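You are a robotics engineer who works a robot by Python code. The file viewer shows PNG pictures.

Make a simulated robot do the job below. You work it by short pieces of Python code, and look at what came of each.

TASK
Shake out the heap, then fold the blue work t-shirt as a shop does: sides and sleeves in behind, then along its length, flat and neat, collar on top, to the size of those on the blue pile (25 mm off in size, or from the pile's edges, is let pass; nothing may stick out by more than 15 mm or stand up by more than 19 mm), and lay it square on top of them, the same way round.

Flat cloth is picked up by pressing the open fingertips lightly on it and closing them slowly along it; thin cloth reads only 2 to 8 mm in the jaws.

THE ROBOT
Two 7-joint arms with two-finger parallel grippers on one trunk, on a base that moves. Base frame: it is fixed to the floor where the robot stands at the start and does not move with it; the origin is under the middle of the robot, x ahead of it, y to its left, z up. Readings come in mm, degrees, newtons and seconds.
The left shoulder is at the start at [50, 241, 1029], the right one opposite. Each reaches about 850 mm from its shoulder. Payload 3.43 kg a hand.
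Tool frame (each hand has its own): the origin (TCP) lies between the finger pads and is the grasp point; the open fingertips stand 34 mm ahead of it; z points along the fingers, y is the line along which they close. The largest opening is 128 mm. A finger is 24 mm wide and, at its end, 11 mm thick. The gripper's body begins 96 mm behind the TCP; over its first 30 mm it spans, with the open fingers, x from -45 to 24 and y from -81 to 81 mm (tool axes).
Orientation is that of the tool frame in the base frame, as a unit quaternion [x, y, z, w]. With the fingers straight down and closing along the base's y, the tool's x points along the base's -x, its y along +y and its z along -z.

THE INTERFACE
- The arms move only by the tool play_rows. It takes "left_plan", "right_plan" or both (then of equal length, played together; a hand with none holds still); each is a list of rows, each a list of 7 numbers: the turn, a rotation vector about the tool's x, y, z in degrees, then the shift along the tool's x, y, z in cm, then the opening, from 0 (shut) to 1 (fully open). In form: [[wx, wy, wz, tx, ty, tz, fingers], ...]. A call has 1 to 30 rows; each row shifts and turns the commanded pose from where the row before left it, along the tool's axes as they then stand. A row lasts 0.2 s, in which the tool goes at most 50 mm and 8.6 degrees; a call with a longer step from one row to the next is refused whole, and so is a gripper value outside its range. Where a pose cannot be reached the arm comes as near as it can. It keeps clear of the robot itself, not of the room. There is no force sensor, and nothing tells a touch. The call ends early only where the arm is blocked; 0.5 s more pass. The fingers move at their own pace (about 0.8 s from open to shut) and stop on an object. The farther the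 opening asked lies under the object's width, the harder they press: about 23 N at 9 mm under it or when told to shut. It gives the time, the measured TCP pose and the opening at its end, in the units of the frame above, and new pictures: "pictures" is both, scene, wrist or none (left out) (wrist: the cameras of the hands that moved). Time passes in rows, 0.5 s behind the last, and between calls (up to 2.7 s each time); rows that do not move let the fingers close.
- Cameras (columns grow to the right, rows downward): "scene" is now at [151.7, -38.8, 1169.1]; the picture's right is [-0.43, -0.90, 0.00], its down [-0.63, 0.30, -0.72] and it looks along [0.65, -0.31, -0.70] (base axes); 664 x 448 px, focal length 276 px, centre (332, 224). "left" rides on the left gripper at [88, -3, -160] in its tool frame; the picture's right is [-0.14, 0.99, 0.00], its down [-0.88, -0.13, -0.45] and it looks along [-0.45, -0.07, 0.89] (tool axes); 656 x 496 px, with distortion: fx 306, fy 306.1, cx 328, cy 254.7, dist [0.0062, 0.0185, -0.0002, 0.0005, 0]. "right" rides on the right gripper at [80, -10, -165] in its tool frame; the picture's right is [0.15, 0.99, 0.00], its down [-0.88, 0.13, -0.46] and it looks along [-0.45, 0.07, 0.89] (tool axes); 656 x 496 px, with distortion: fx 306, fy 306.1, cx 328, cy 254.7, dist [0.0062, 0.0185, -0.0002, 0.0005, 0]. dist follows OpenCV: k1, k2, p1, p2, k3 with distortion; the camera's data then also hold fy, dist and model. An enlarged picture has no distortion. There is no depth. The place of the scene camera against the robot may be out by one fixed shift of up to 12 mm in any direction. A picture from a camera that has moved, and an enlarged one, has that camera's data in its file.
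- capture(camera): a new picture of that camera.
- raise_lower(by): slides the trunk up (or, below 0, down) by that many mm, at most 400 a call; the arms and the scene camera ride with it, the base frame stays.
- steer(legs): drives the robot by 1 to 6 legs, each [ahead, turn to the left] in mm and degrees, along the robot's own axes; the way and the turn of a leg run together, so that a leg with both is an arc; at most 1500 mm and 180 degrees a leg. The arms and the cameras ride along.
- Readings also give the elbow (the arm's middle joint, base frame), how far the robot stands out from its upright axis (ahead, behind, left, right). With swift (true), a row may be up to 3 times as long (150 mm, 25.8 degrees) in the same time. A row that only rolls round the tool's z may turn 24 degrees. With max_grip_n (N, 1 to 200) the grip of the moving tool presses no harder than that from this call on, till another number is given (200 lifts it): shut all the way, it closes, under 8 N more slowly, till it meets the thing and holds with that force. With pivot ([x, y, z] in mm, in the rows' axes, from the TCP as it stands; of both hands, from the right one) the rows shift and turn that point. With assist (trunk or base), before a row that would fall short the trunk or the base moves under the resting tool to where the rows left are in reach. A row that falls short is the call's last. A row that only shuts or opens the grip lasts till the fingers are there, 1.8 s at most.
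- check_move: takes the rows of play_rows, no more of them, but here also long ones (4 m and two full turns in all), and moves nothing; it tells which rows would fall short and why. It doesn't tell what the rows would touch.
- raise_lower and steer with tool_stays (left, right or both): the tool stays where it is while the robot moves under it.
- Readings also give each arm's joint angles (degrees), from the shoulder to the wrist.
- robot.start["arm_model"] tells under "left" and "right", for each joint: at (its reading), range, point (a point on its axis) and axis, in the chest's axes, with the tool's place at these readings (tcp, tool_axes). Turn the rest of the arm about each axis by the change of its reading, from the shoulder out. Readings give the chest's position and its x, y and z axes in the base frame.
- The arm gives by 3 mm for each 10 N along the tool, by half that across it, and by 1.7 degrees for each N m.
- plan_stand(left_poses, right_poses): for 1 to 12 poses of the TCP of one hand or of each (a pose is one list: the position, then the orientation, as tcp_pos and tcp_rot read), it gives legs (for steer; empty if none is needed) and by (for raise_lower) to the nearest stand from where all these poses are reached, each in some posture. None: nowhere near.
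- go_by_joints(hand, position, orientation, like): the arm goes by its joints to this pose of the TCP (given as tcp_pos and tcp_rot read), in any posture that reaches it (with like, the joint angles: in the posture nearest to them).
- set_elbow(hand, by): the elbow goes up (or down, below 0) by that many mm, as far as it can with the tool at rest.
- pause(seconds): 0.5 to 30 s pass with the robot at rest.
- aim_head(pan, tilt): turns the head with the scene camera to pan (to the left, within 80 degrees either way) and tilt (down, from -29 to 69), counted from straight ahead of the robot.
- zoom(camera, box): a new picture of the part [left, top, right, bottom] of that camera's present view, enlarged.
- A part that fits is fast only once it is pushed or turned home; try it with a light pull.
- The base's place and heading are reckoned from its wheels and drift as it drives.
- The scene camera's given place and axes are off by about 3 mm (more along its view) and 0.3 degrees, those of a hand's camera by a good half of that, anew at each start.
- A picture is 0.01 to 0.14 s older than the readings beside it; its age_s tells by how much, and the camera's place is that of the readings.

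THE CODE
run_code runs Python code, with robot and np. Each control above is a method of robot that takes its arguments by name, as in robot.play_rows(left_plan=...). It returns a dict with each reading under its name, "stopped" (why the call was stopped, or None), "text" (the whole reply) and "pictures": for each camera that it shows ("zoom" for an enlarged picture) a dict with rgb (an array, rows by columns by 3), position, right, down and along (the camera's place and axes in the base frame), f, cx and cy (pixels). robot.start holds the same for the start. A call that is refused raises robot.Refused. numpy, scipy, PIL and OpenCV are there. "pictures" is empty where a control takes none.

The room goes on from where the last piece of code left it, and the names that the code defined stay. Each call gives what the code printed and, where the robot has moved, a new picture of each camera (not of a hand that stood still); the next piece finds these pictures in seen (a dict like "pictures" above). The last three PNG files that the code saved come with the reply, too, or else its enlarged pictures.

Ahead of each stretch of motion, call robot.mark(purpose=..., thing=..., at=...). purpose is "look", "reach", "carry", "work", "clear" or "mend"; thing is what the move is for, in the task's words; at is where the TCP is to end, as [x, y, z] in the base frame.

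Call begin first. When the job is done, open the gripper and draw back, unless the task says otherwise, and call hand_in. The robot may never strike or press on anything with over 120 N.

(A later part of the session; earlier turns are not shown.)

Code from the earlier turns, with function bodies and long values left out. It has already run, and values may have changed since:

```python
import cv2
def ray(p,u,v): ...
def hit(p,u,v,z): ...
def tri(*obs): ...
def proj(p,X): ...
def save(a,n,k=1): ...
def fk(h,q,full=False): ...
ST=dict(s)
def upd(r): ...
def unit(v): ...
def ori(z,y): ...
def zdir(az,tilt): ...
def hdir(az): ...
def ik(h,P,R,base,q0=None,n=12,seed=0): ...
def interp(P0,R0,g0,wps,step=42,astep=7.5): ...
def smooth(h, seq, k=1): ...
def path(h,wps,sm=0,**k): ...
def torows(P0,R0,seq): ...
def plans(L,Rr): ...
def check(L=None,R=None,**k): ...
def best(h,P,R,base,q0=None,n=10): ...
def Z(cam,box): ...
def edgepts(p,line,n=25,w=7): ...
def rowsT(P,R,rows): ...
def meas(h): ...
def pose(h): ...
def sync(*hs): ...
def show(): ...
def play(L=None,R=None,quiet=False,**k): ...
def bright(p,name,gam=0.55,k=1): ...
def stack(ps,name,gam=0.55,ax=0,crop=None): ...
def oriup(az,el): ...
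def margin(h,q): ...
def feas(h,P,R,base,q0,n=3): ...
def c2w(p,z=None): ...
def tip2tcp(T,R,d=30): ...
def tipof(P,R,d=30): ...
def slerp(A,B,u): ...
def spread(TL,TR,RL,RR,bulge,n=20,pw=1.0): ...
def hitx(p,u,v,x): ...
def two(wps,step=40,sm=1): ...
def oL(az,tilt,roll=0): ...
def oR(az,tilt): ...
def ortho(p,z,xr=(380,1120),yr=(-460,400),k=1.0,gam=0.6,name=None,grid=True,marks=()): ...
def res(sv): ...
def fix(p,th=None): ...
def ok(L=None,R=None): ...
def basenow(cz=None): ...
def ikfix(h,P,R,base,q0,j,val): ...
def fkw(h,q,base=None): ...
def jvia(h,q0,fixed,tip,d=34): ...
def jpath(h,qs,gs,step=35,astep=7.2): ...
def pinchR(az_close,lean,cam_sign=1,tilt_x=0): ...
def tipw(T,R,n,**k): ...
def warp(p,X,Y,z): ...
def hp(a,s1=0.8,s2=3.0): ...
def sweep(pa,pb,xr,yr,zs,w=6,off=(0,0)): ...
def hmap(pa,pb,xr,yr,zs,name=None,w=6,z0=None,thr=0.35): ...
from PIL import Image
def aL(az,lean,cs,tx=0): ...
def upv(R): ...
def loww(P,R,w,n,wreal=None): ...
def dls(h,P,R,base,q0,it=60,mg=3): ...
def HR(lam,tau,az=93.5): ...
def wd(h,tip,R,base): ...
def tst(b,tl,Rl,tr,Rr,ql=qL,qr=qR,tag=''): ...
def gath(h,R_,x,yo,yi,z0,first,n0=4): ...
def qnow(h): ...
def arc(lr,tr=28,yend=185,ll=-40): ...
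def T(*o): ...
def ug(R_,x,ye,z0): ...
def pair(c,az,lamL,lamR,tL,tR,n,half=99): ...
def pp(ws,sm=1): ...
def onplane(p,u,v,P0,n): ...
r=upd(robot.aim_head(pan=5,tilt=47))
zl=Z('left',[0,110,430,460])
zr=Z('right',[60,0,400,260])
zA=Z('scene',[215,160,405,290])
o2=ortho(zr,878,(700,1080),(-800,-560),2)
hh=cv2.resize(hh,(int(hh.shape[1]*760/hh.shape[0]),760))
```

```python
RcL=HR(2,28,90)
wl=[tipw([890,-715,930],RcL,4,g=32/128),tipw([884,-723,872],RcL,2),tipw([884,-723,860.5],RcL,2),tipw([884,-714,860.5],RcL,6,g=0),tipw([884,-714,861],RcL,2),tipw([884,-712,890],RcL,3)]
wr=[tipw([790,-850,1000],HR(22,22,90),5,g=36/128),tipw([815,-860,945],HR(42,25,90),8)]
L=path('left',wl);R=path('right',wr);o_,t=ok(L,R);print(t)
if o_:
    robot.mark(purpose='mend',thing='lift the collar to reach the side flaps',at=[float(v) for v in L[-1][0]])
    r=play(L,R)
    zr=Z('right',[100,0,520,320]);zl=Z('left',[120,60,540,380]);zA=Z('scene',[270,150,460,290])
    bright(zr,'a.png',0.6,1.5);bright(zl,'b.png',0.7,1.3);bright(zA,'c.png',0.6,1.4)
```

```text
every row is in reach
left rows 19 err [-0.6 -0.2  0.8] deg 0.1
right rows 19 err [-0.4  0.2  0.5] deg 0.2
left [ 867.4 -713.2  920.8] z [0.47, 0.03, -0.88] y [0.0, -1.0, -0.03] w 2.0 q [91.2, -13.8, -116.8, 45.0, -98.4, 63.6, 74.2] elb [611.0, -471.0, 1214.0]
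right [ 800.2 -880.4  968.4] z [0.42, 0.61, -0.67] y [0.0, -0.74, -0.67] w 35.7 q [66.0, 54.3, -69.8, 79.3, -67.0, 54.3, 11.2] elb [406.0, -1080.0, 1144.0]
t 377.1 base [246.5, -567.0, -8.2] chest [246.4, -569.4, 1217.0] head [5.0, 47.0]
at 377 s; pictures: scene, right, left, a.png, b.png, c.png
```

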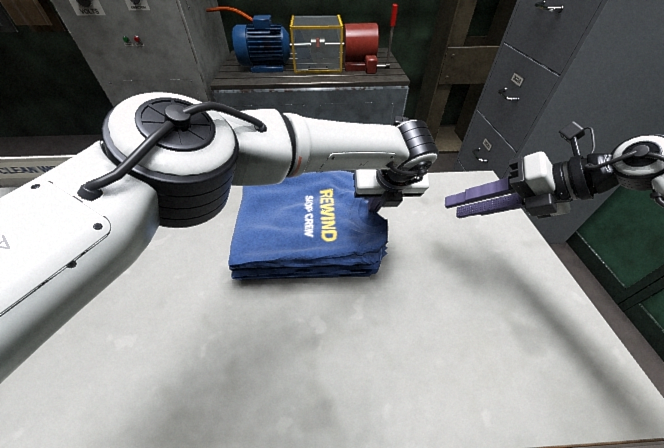

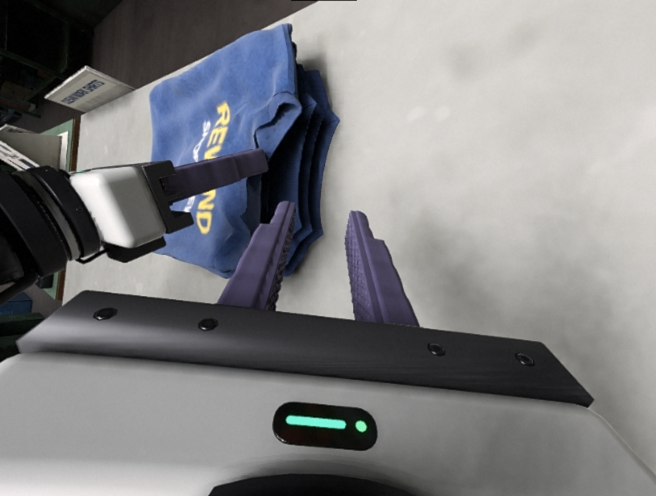

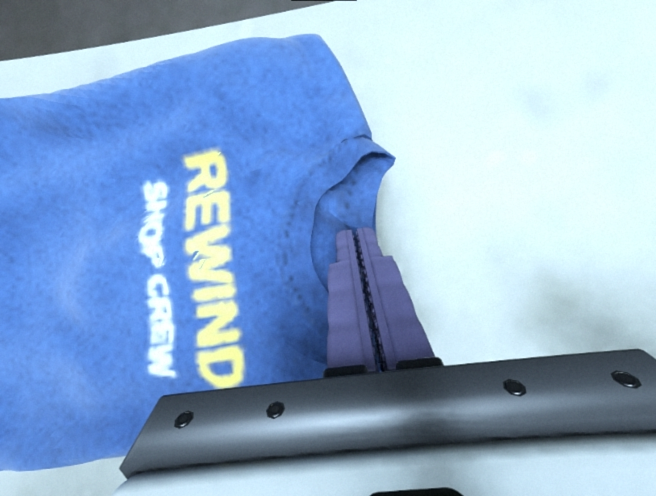

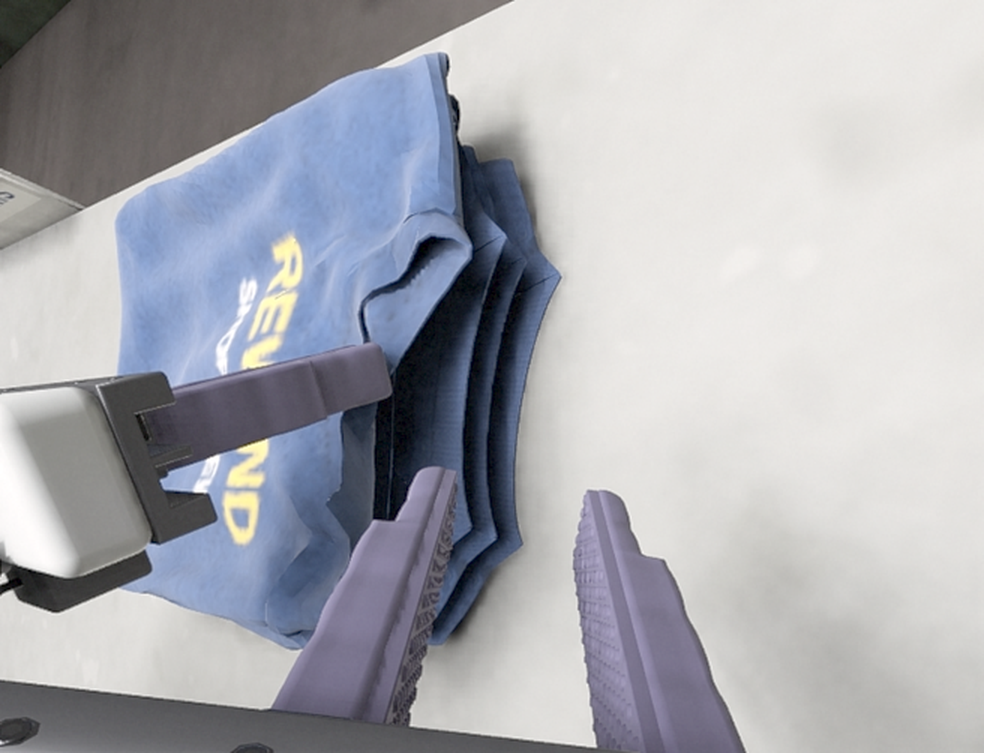

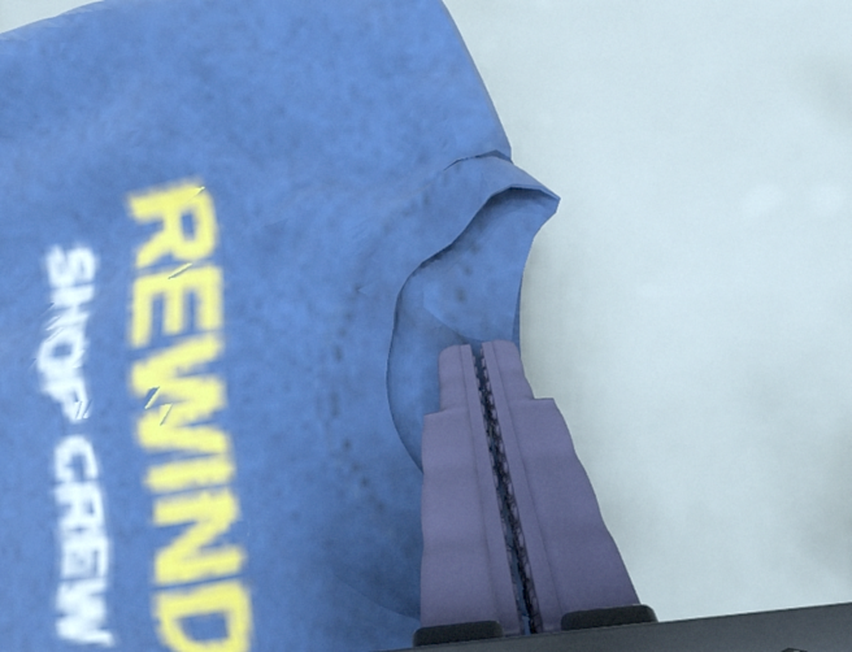

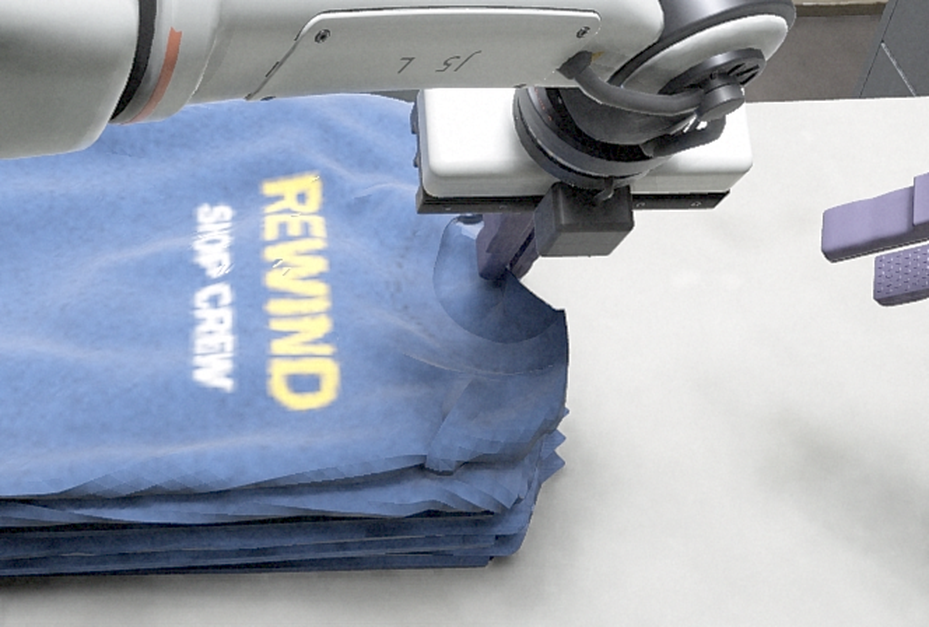

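```python
wl=[tipw([888,-698,935],HR(-15,27,90),3),tipw([895,-660,985],HR(-38,25,90),4)]
L=path('left',wl,sm=1);o_,t=ok(L);print(t)
if o_:
    r=play(L)
    zr=Z('right',[150,10,400,290]);zl=Z('left',[120,60,540,380]);zA=Z('scene',[240,130,450,290])
    bright(zr,'a.png',0.42,1.7);bright(zl,'b.png',0.7,1.3);bright(zA,'c.png',0.55,1.4)
```

```text
every row is in reach
left rows 7 err [-0.5  0.3  0.9] deg 0.3
left [ 880.1 -640.7 1010.2] z [0.42, -0.56, -0.71] y [0.0, -0.79, 0.62] w 2.0 q [94.8, 27.4, -104.3, 83.4, -96.9, 35.1, 79.6] elb [629.0, -255.0, 1236.0]
right [ 800.2 -880.3  968.2] z [0.42, 0.61, -0.67] y [0.0, -0.74, -0.67] w 35.7 q [66.0, 54.3, -69.8, 79.3, -67.0, 54.3, 11.2] elb [406.0, -1080.0, 1144.0]
t 379.1 base [246.6, -567.0, -8.2] chest [246.4, -569.4, 1217.0] head [5.0, 47.0]
at 380 s; pictures: scene, left, a.png, b.png, c.png
```

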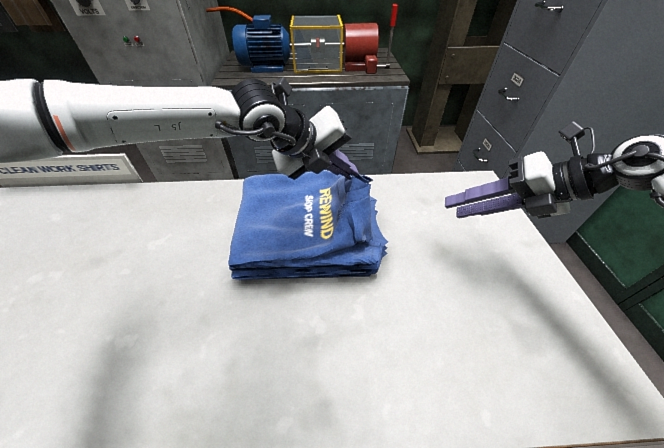

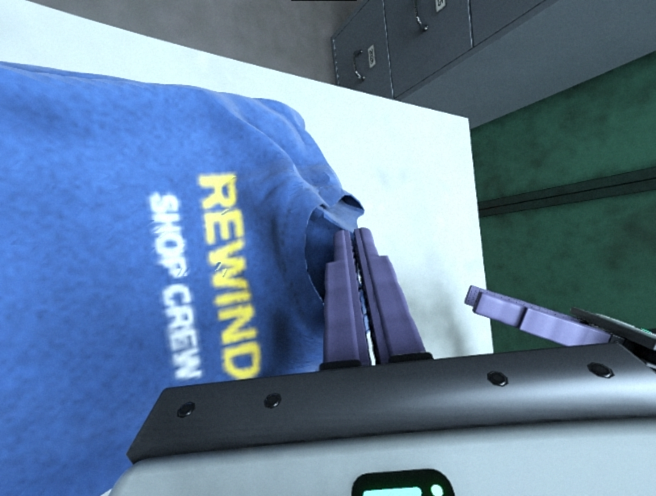

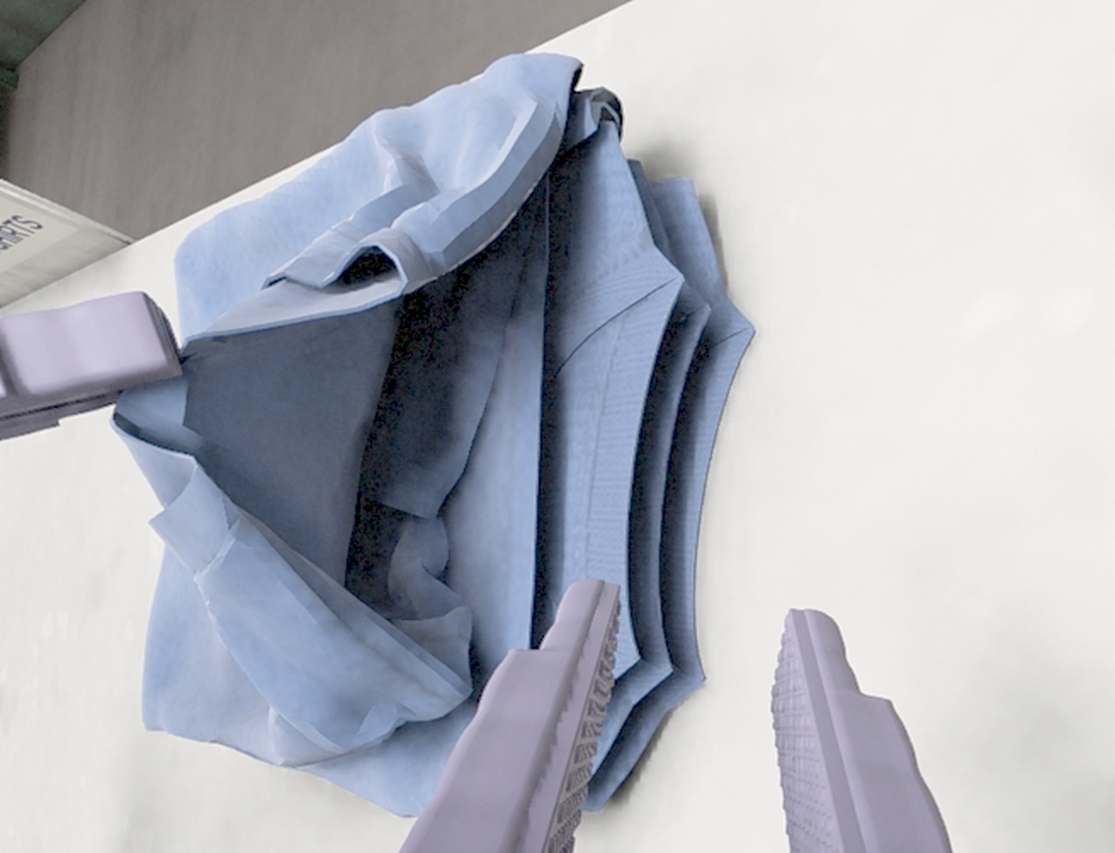

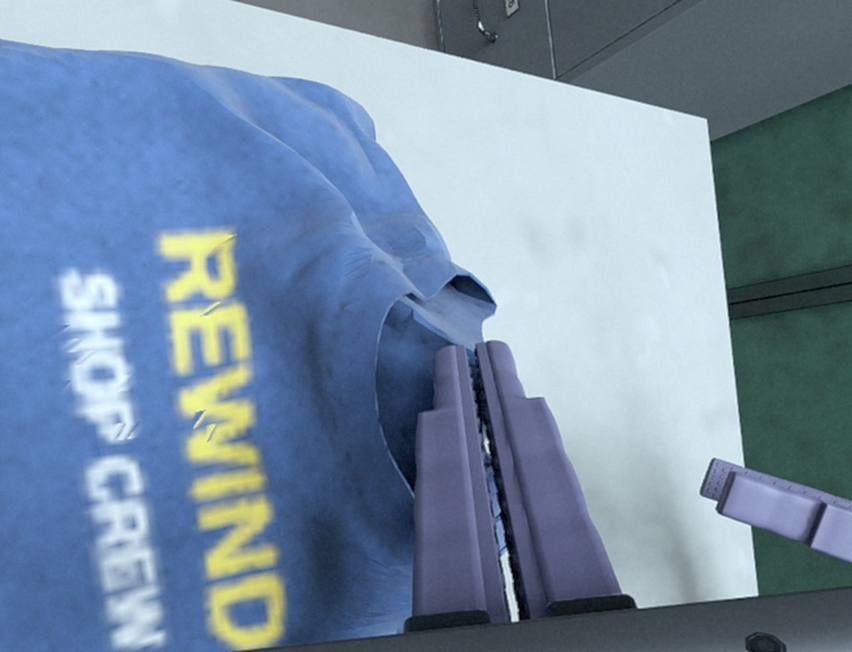

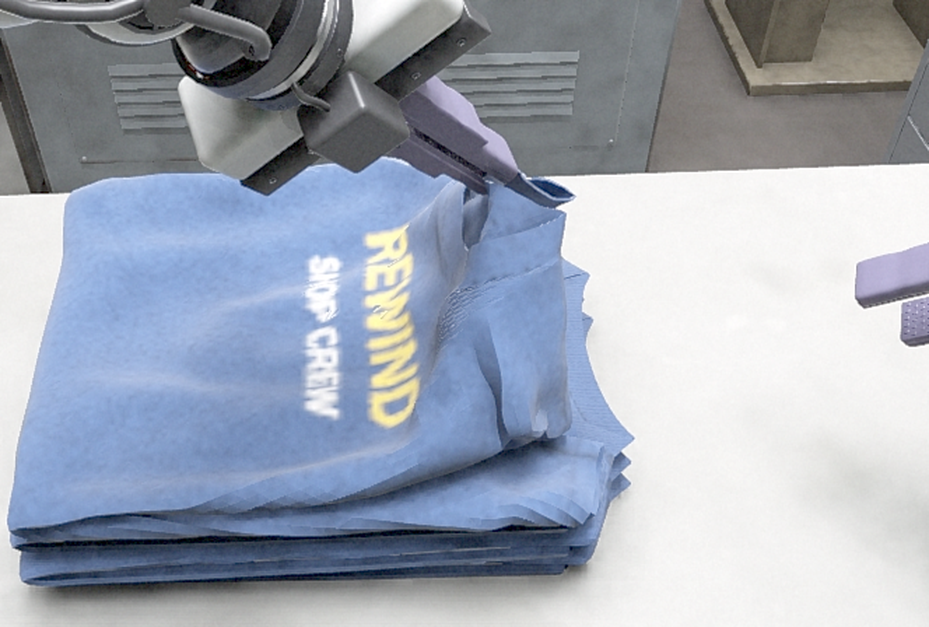

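```python
def ZA(cam,box,n=6):
    ps=[Z(cam,box) for _ in range(n)];p=dict(ps[0]);p['rgb']=np.mean([q['rgb'].astype(float) for q in ps],0);return p
def br(p,name,gam=0.4,k=1.5,gain=1.0):
    a=np.clip(255*(gain*p['rgb']/255.)**gam,0,255).astype(np.uint8);save(a,name,k)
za=ZA('right',[235,15,335,125]);zb=ZA('right',[215,90,325,230])
br(za,'a.png',0.5,1.7,2.2);br(zb,'b.png',0.5,1.7,2.2);print(za['rgb'].shape,zb['rgb'].shape,za['position'])
zz=ZA('right',[150,10,400,290]);zz2=dict(zz);zz2['rgb']=np.clip(zz['rgb']*2,0,255).astype(np.uint8)
o=ortho(zz2,868,(720,1080),(-780,-540),2.6,gam=0.5,name='c.png')
```

```text
(502, 656, 3) (502, 656, 3) [ 800.1 -996.7 1106.8]
at 380 s; pictures: a.png, b.png, c.png
```

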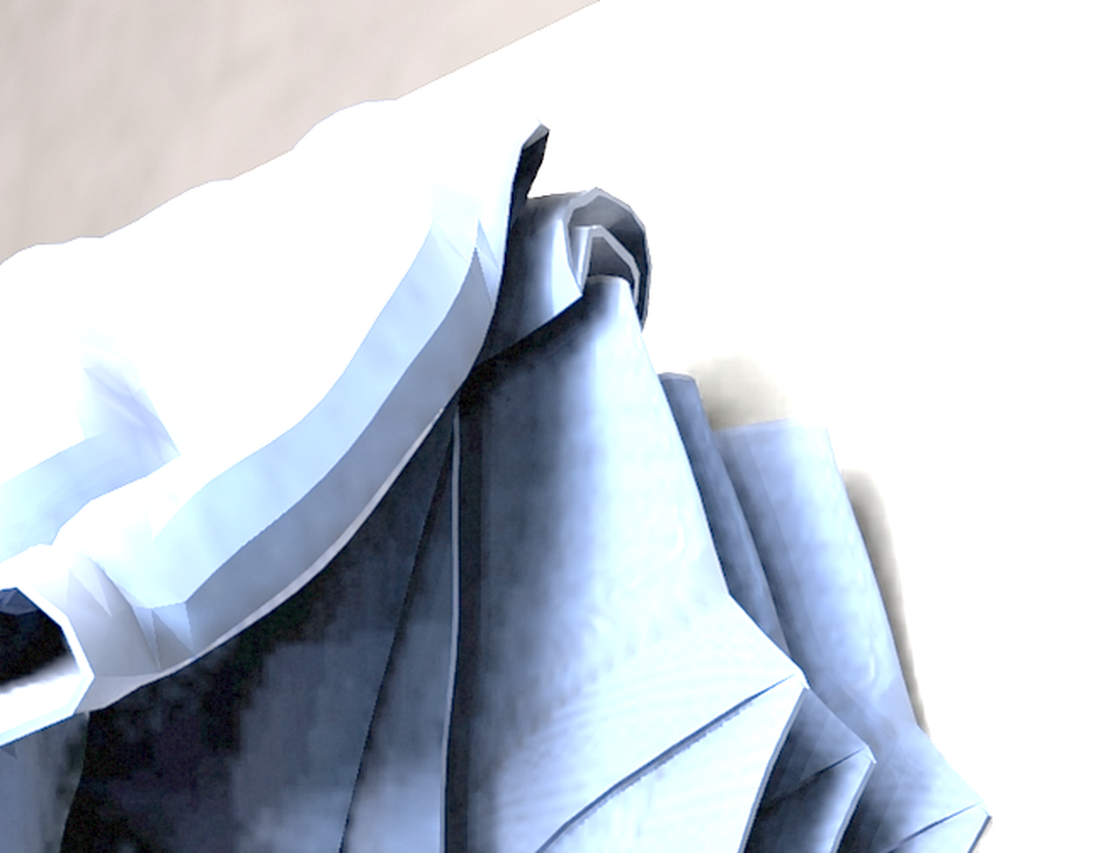

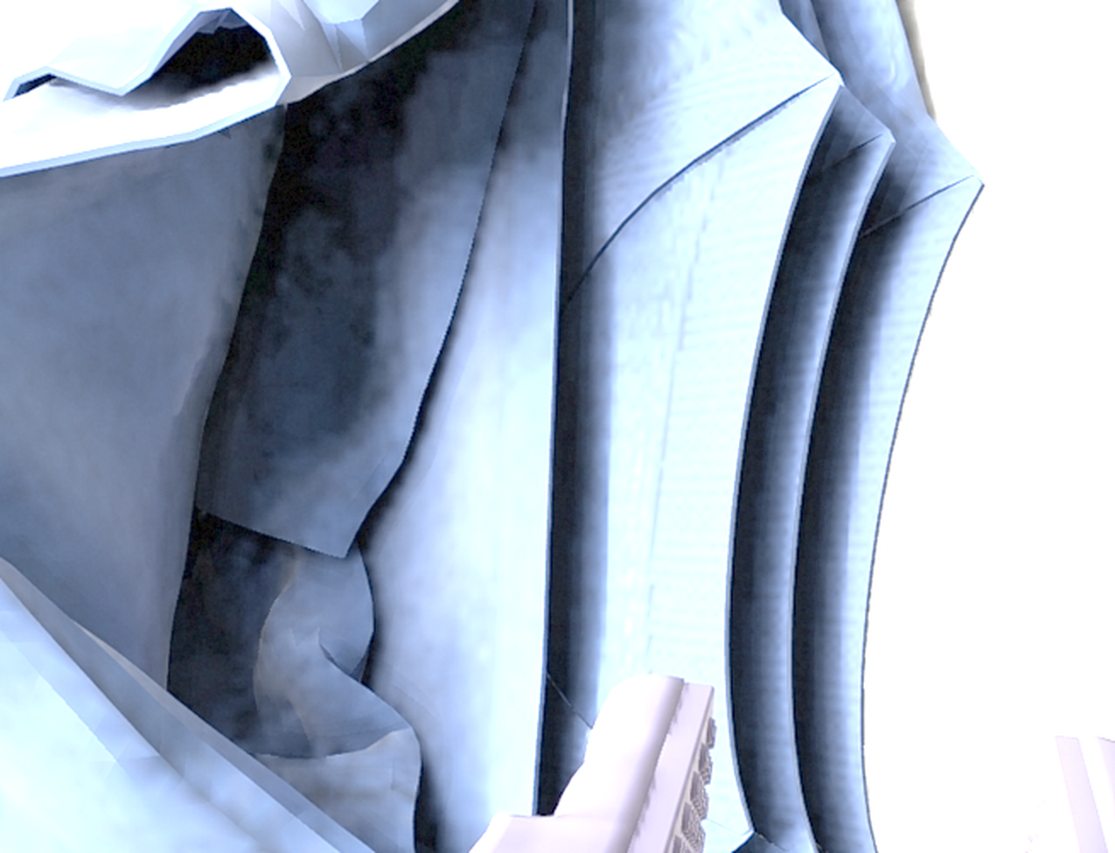

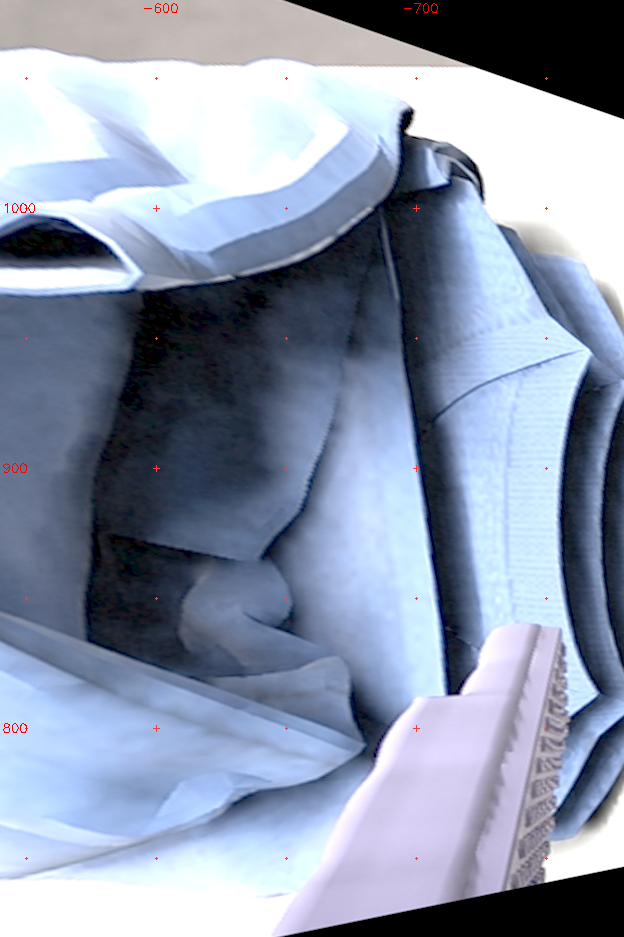

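```python
RsR=oL(60,40)
wl=[tipw([897,-622,992],HR(-42,25,90),5)];wr=[tipw([860,-715,925],RsR,8,g=26/128)]
L=path('left',wl);R=path('right',wr);o_,t=ok(L,R);print(t)
R2=path('right',wr+[tipw([897,-645,875],RsR,3),tipw([845,-650,882],RsR,3)]);print(ok(L,R2)[1][:200])
if o_:
    robot.mark(purpose='mend',thing='far sleeve under the collar',at=[float(v) for v in R[-1][0]])
    r=play(L,R)
    zc=ZA('right',[130,0,560,330]);br(zc,'a.png',0.5,1.7,1.6)
    zc2=dict(zc);zc2['rgb']=np.clip(zc['rgb']*1.6,0,255).astype(np.uint8)
    o=ortho(zc2,868,(720,1080),(-780,-540),2.6,gam=0.5,name='c.png');print(zc['position'])
```

```text
every row is in reach
every row is in reach
left rows 8 err [-0.8  0.3  0.3] deg 0.3
right rows 8 err [-0.1 -0.1  0.2] deg 0.3
left [ 881.8 -601.1 1015.2] z [0.42, -0.61, -0.68] y [0.0, -0.74, 0.67] w 2.0 q [93.0, 35.5, -102.1, 87.1, -92.4, 32.4, 72.3] elb [615.0, -214.0, 1227.0]
right [ 849.  -734.   951.2] z [0.32, 0.56, -0.76] y [0.87, -0.5, 0.0] w 25.7 q [71.4, 30.9, -73.7, 70.4, -83.6, 57.0, -38.2] elb [501.0, -994.0, 1134.0]
t 381.8 base [246.5, -567.0, -8.2] chest [246.4, -569.4, 1217.0] head [5.0, 47.0]
[ 818.3 -771.7 1128.2]
at 382 s; pictures: scene, right, left, a.png, c.png
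```

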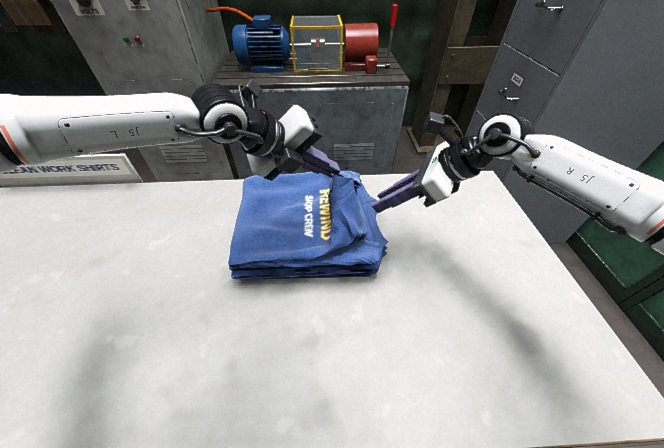

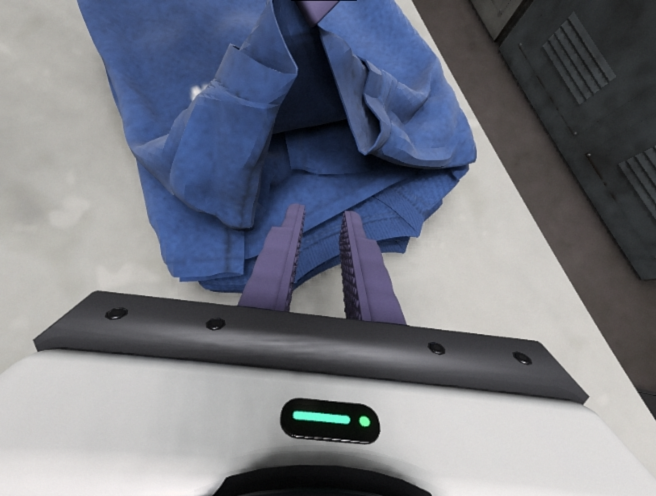

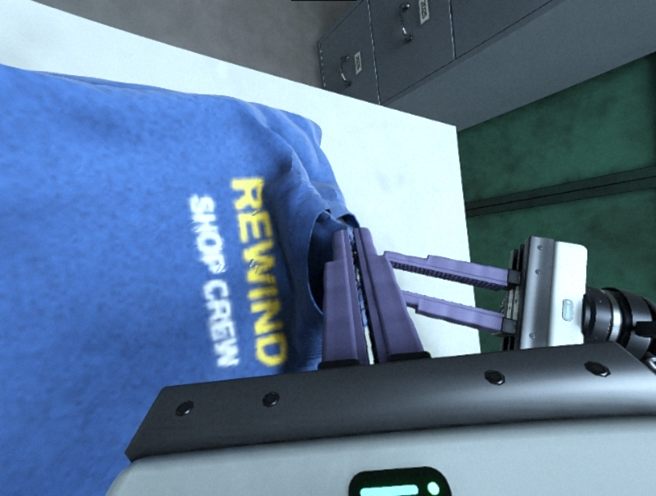

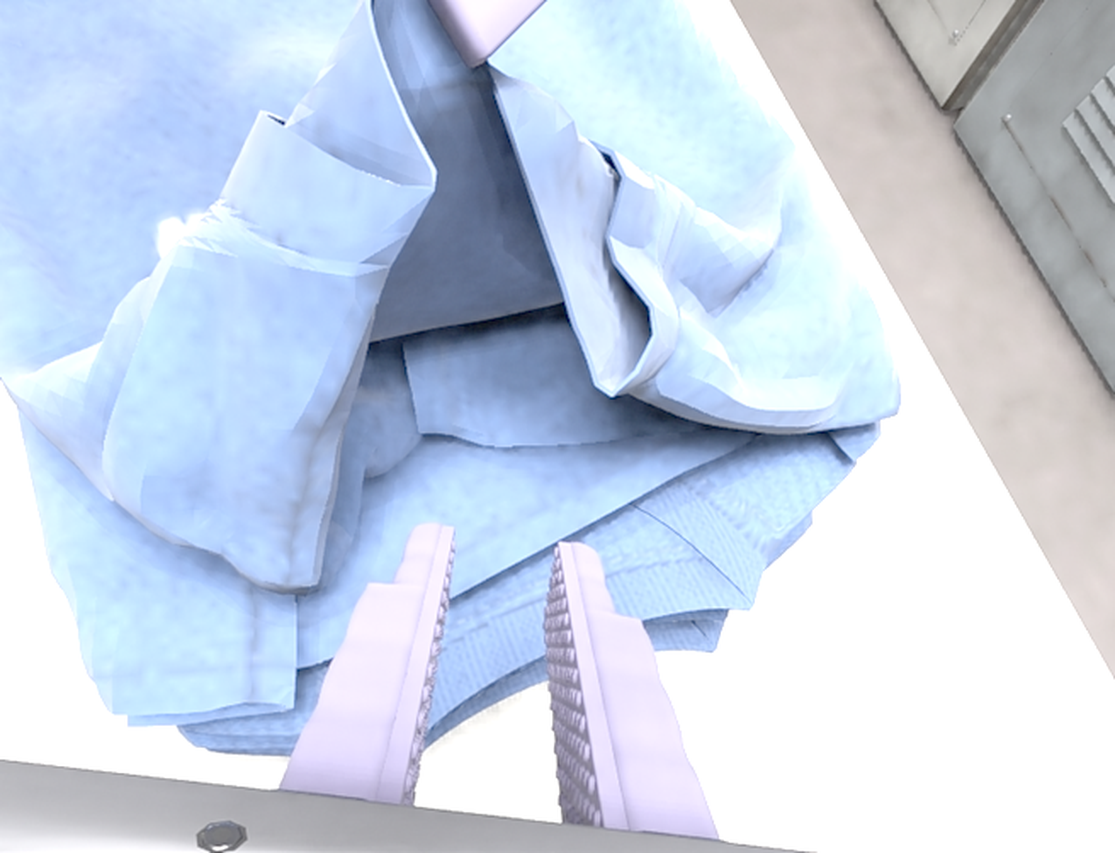

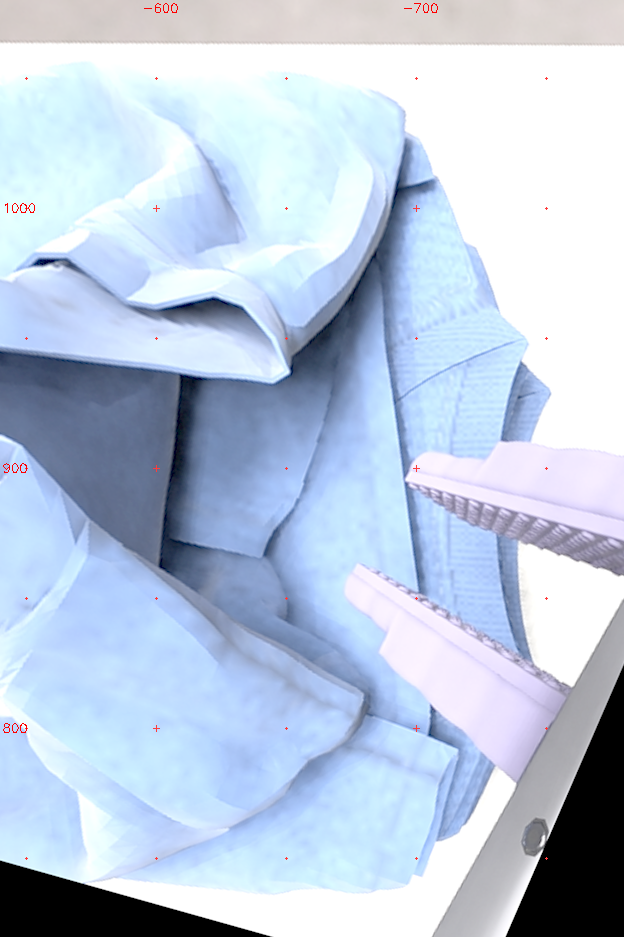

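```python
print('sleeve tip',T((zb,1.7,346,557),(zc,1.7,420,433)))
print('sleeve kink',T((zb,1.7,403,465),(zc,1.7,490,446)))
print('far flap corner',T((za,1.7,581,296),(zc,1.7,853,463)))
print('pile neck',T((zb,1.7,838,80),(zc,1.7,752,607)))
print('far shoulder corner',T((za,1.7,545,127),(zc,1.7,898,410)))
zc3=dict(zc);zc3['rgb']=np.clip(zc['rgb']*2,0,255).astype(np.uint8);zb3=dict(zb);zb3['rgb']=np.clip(zb['rgb']*2.5,0,255).astype(np.uint8)
H,X,Y=hmap(zb3,zc3,(820,990),(-740,-590),list(np.arange(846,890,1.0)),'h.png',z0=(850,880))
hh=Image.open('h.png');hh.resize((hh.width*2,hh.height*2)).save('h.png')
zd=ZA('right',[400,120,500,200]);br(zd,'a.png',0.5,1.4,1.2)
```

```text
sleeve tip (array([ 865., -641.,  869.]), [0.9, 0.9])
sleeve kink (array([ 886., -653.,  867.]), [1.8, 1.8])
far flap corner (array([1014., -706.,  863.]), [0.0, 0.0])
pile neck (array([ 962., -739.,  840.]), [0.8, 0.8])
far shoulder corner (array([1043., -693.,  863.]), [0.3, 0.3])
offset 1.5 score 0.63 valid 0.60
at 382 s; pictures: h.png, a.png
```

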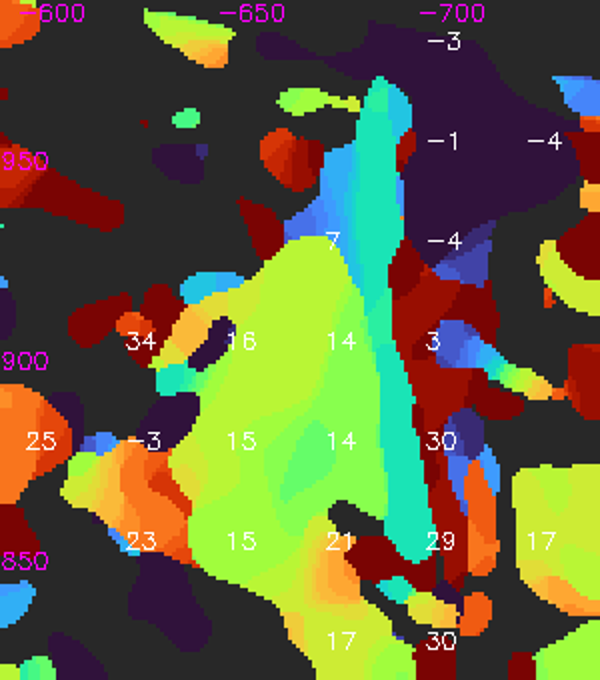

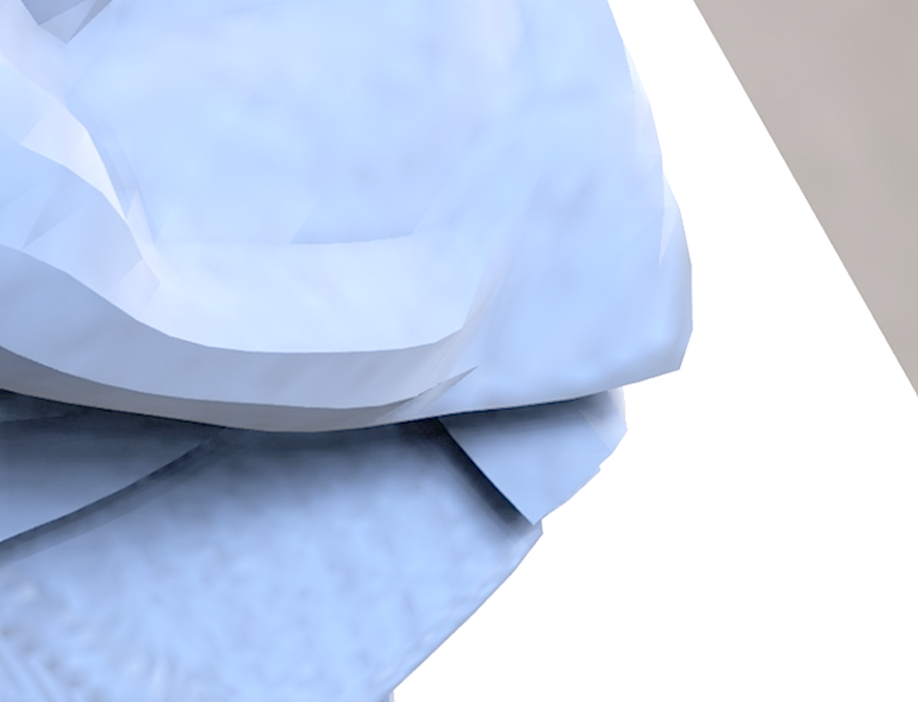

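```python
c0=np.array([912,-637,872.5])
wr=[tipw(c0+[-14,-28,22],RsR,2,g=30/128),tipw(c0+[0,0,8],RsR,2),tipw(c0,RsR,2),tipw(c0+[0,0,-0.5],RsR,6,g=0),tipw(c0,RsR,2),tipw(c0+[-6,-2,12],RsR,2)]
R=path('right',wr);o_,t=ok(None,R);print(t)
if o_:
    r=play(None,R)
    w=[v for k_,v in ST.items() if 'right' in k_ and ('open' in k_ or 'width' in k_)];print(w)
    zc=ZA('right',[150,20,560,330],3);br(zc,'a.png',0.55,1.6,1.3)
```

```text
every row is in reach
right rows 16 err [-0.3 -0.3 -0. ] deg 0.2
left [ 881.8 -601.  1015.1] z [0.42, -0.61, -0.68] y [0.0, -0.74, 0.67] w 2.0 q [93.0, 35.5, -102.1, 87.1, -92.4, 32.4, 72.3] elb [615.0, -214.0, 1227.0]
right [ 894.8 -658.2  910.5] z [0.32, 0.56, -0.77] y [0.87, -0.5, 0.0] w 2.6 q [70.9, 12.5, -74.9, 48.8, -84.7, 53.5, -43.6] elb [543.0, -905.0, 1121.0]
t 387.0 base [246.6, -567.0, -8.2] chest [246.4, -569.3, 1217.0] head [5.0, 47.0]
[2.6]
at 387 s; pictures: scene, right, a.png
```

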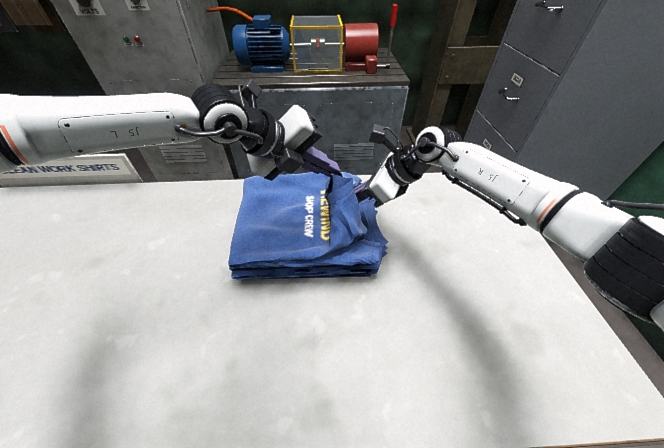

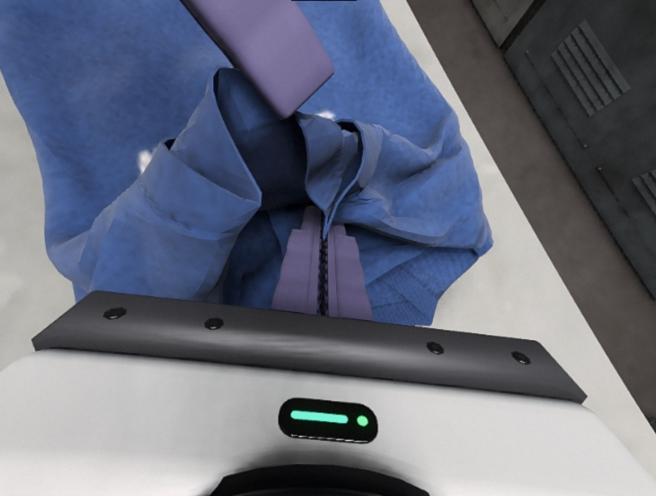

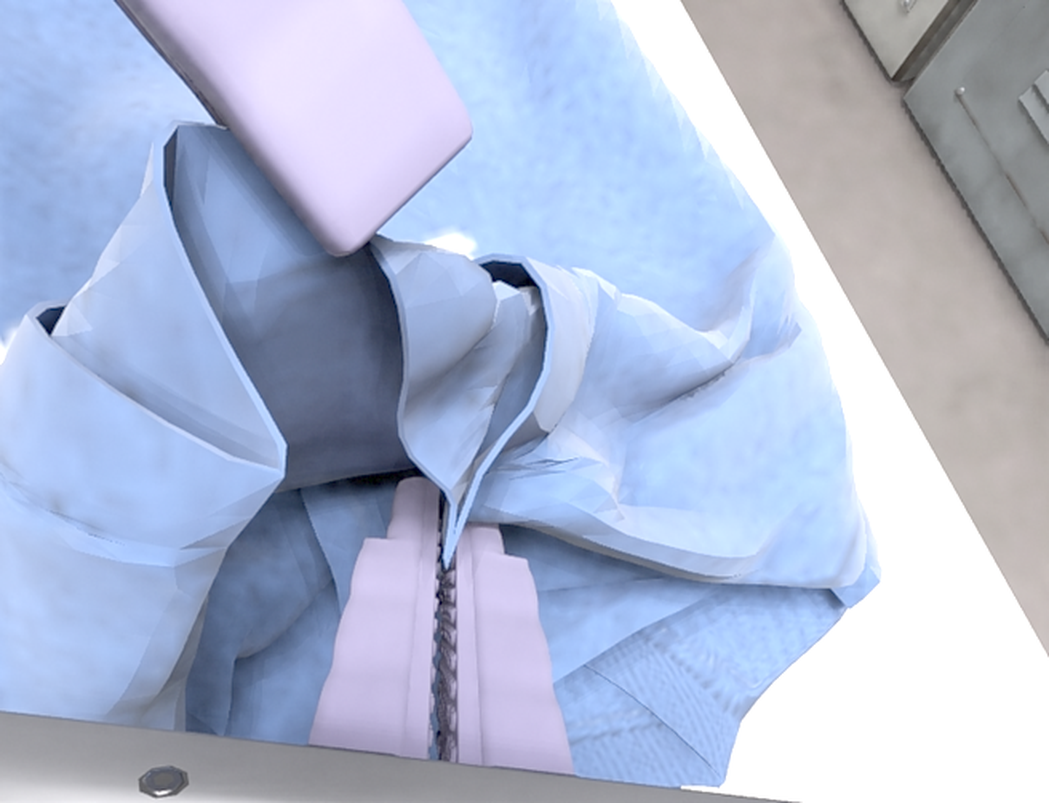

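```python
wr=[tipw(c0+[-30,-3,14],RsR,3),tipw(c0+[-50,-2,12],RsR,3)]
R=path('right',wr);o_,t=ok(None,R);print(t)
if o_:
    r=play(None,R)
    zc=ZA('right',[150,20,600,360],3);br(zc,'a.png',0.55,1.6,1.3)
    zl=Z('left',[0,20,420,340]);bright(zl,'b.png',0.7,1.3)
```

```text
every row is in reach
right rows 6 err [-0.1  0.2 -0.1] deg 0.2
left [ 881.8 -601.1 1015.1] z [0.42, -0.61, -0.68] y [0.0, -0.74, 0.67] w 2.0 q [93.0, 35.5, -102.1, 87.1, -92.4, 32.4, 72.2] elb [615.0, -214.0, 1226.0]
right [ 851.  -657.7  910.4] z [0.32, 0.56, -0.77] y [0.87, -0.5, -0.0] w 2.6 q [69.3, 21.5, -77.8, 67.2, -89.5, 50.7, -31.6] elb [522.0, -950.0, 1116.0]
t 388.5 base [246.5, -567.0, -8.2] chest [246.4, -569.4, 1217.0] head [5.0, 47.0]
at 389 s; pictures: scene, right, a.png, b.png
```

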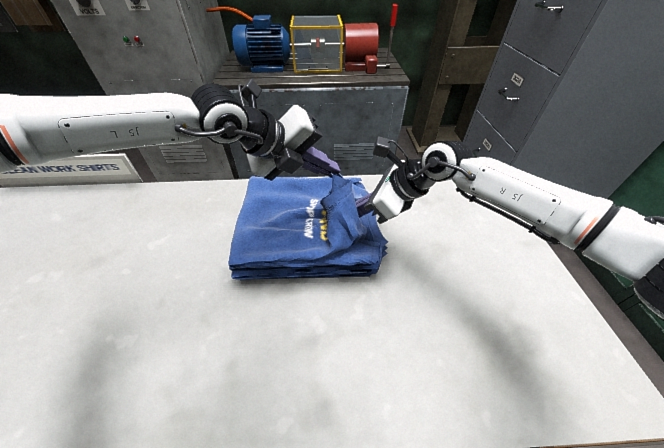

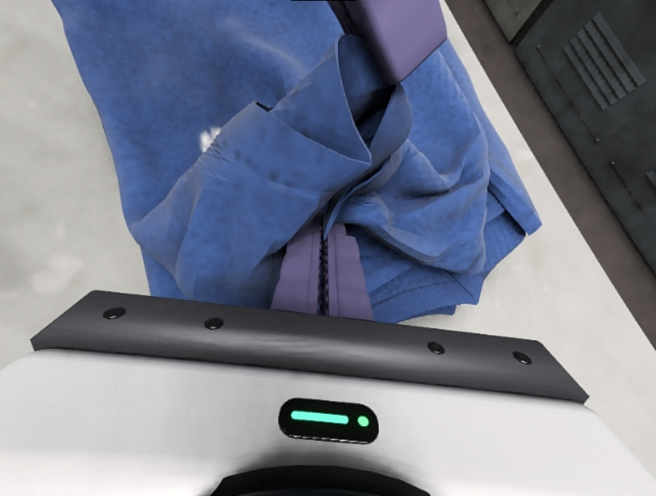

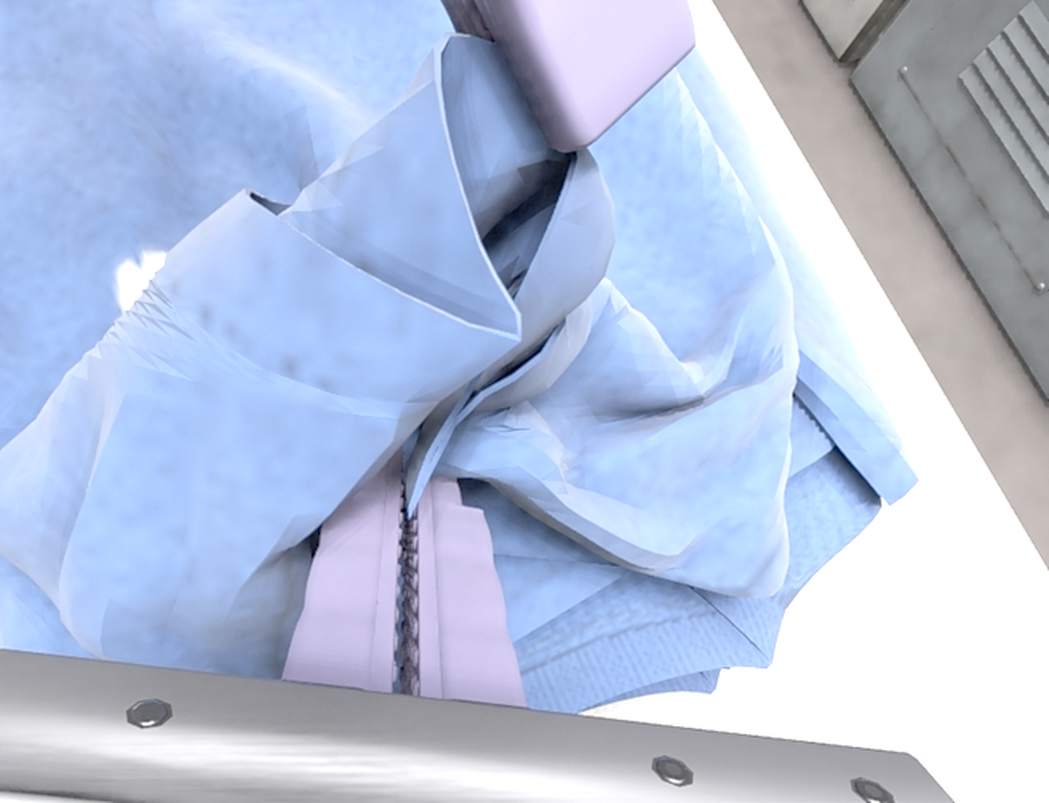

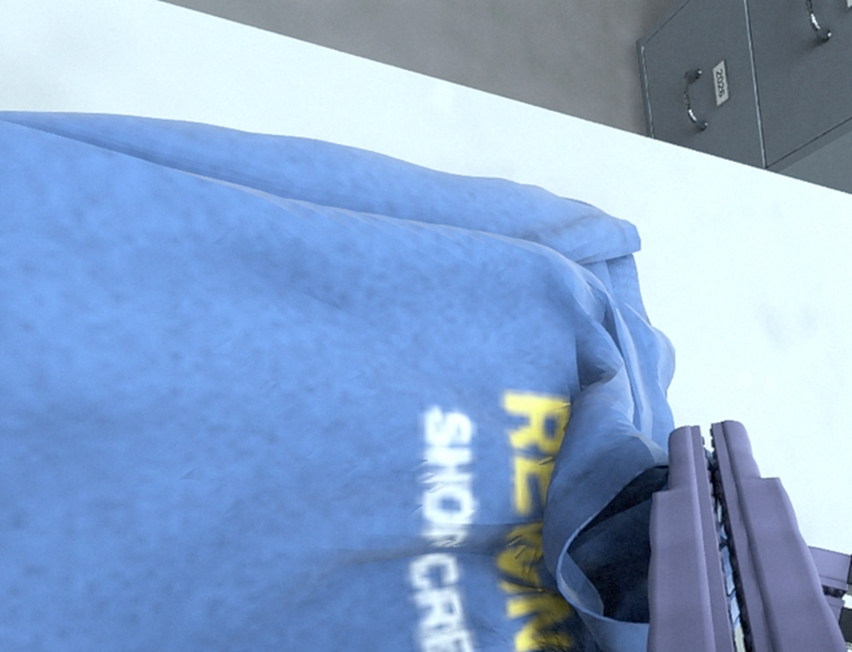

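```python
c1=c0+[-50,-2,4]
RfR=oL(18,42)
wr=[tipw(c1,RsR,1),tipw(c1+[0,0,1],RsR,3,g=24/128),tipw(c1+[2,-22,10],RsR,2,g=28/128),tipw(c1+[12,-70,35],RsR,2,g=30/128),tipw([945,-735,925],oL(30,41),4,g=32/128),tipw([975,-712,915],RfR,3,g=32/128)]
R=path('right',wr);o_,t=ok(None,R);print(t)
print(ok(None,path('right',wr+[tipw([1022,-700,872],RfR,3)]))[1][:200],wd('right',[1022,-700,872],RfR,basenow()))
if o_:
    r=play(None,R)
    zc=ZA('right',[100,40,560,380],3);br(zc,'a.png',0.6,1.6,1.1)
    zl=Z('left',[0,20,420,340])
    zc2=dict(zc);zc2['rgb']=np.clip(zc['rgb']*1.2,0,255).astype(np.uint8)
    o1=ortho(zc2,866,(840,1080),(-760,-480),2.4,gam=0.6);o2=ortho(zl,866,(840,1080),(-760,-380),2.4,gam=0.6)
    Image.fromarray(np.hstack([o1,o2])).save('b.png')
```

```text
every row is in reach
every row is in reach 609.0372065801234
right rows 15 err [-0.5  0.5  0. ] deg 0.2
left [ 881.7 -601.3 1015.3] z [0.42, -0.61, -0.67] y [-0.0, -0.74, 0.67] w 2.0 q [93.0, 35.5, -102.1, 87.1, -92.3, 32.4, 72.2] elb [615.0, -214.0, 1226.0]
right [ 952.9 -718.5  940.3] z [0.64, 0.21, -0.74] y [0.31, -0.95, 0.0] w 31.3 q [77.3, 15.2, -86.0, 57.8, -116.5, 44.5, 23.7] elb [546.0, -919.0, 1151.0]
t 393.0 base [246.6, -567.0, -8.2] chest [246.4, -569.4, 1216.5] head [5.0, 47.0]
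at 393 s; pictures: scene, right, a.png, b.png
```

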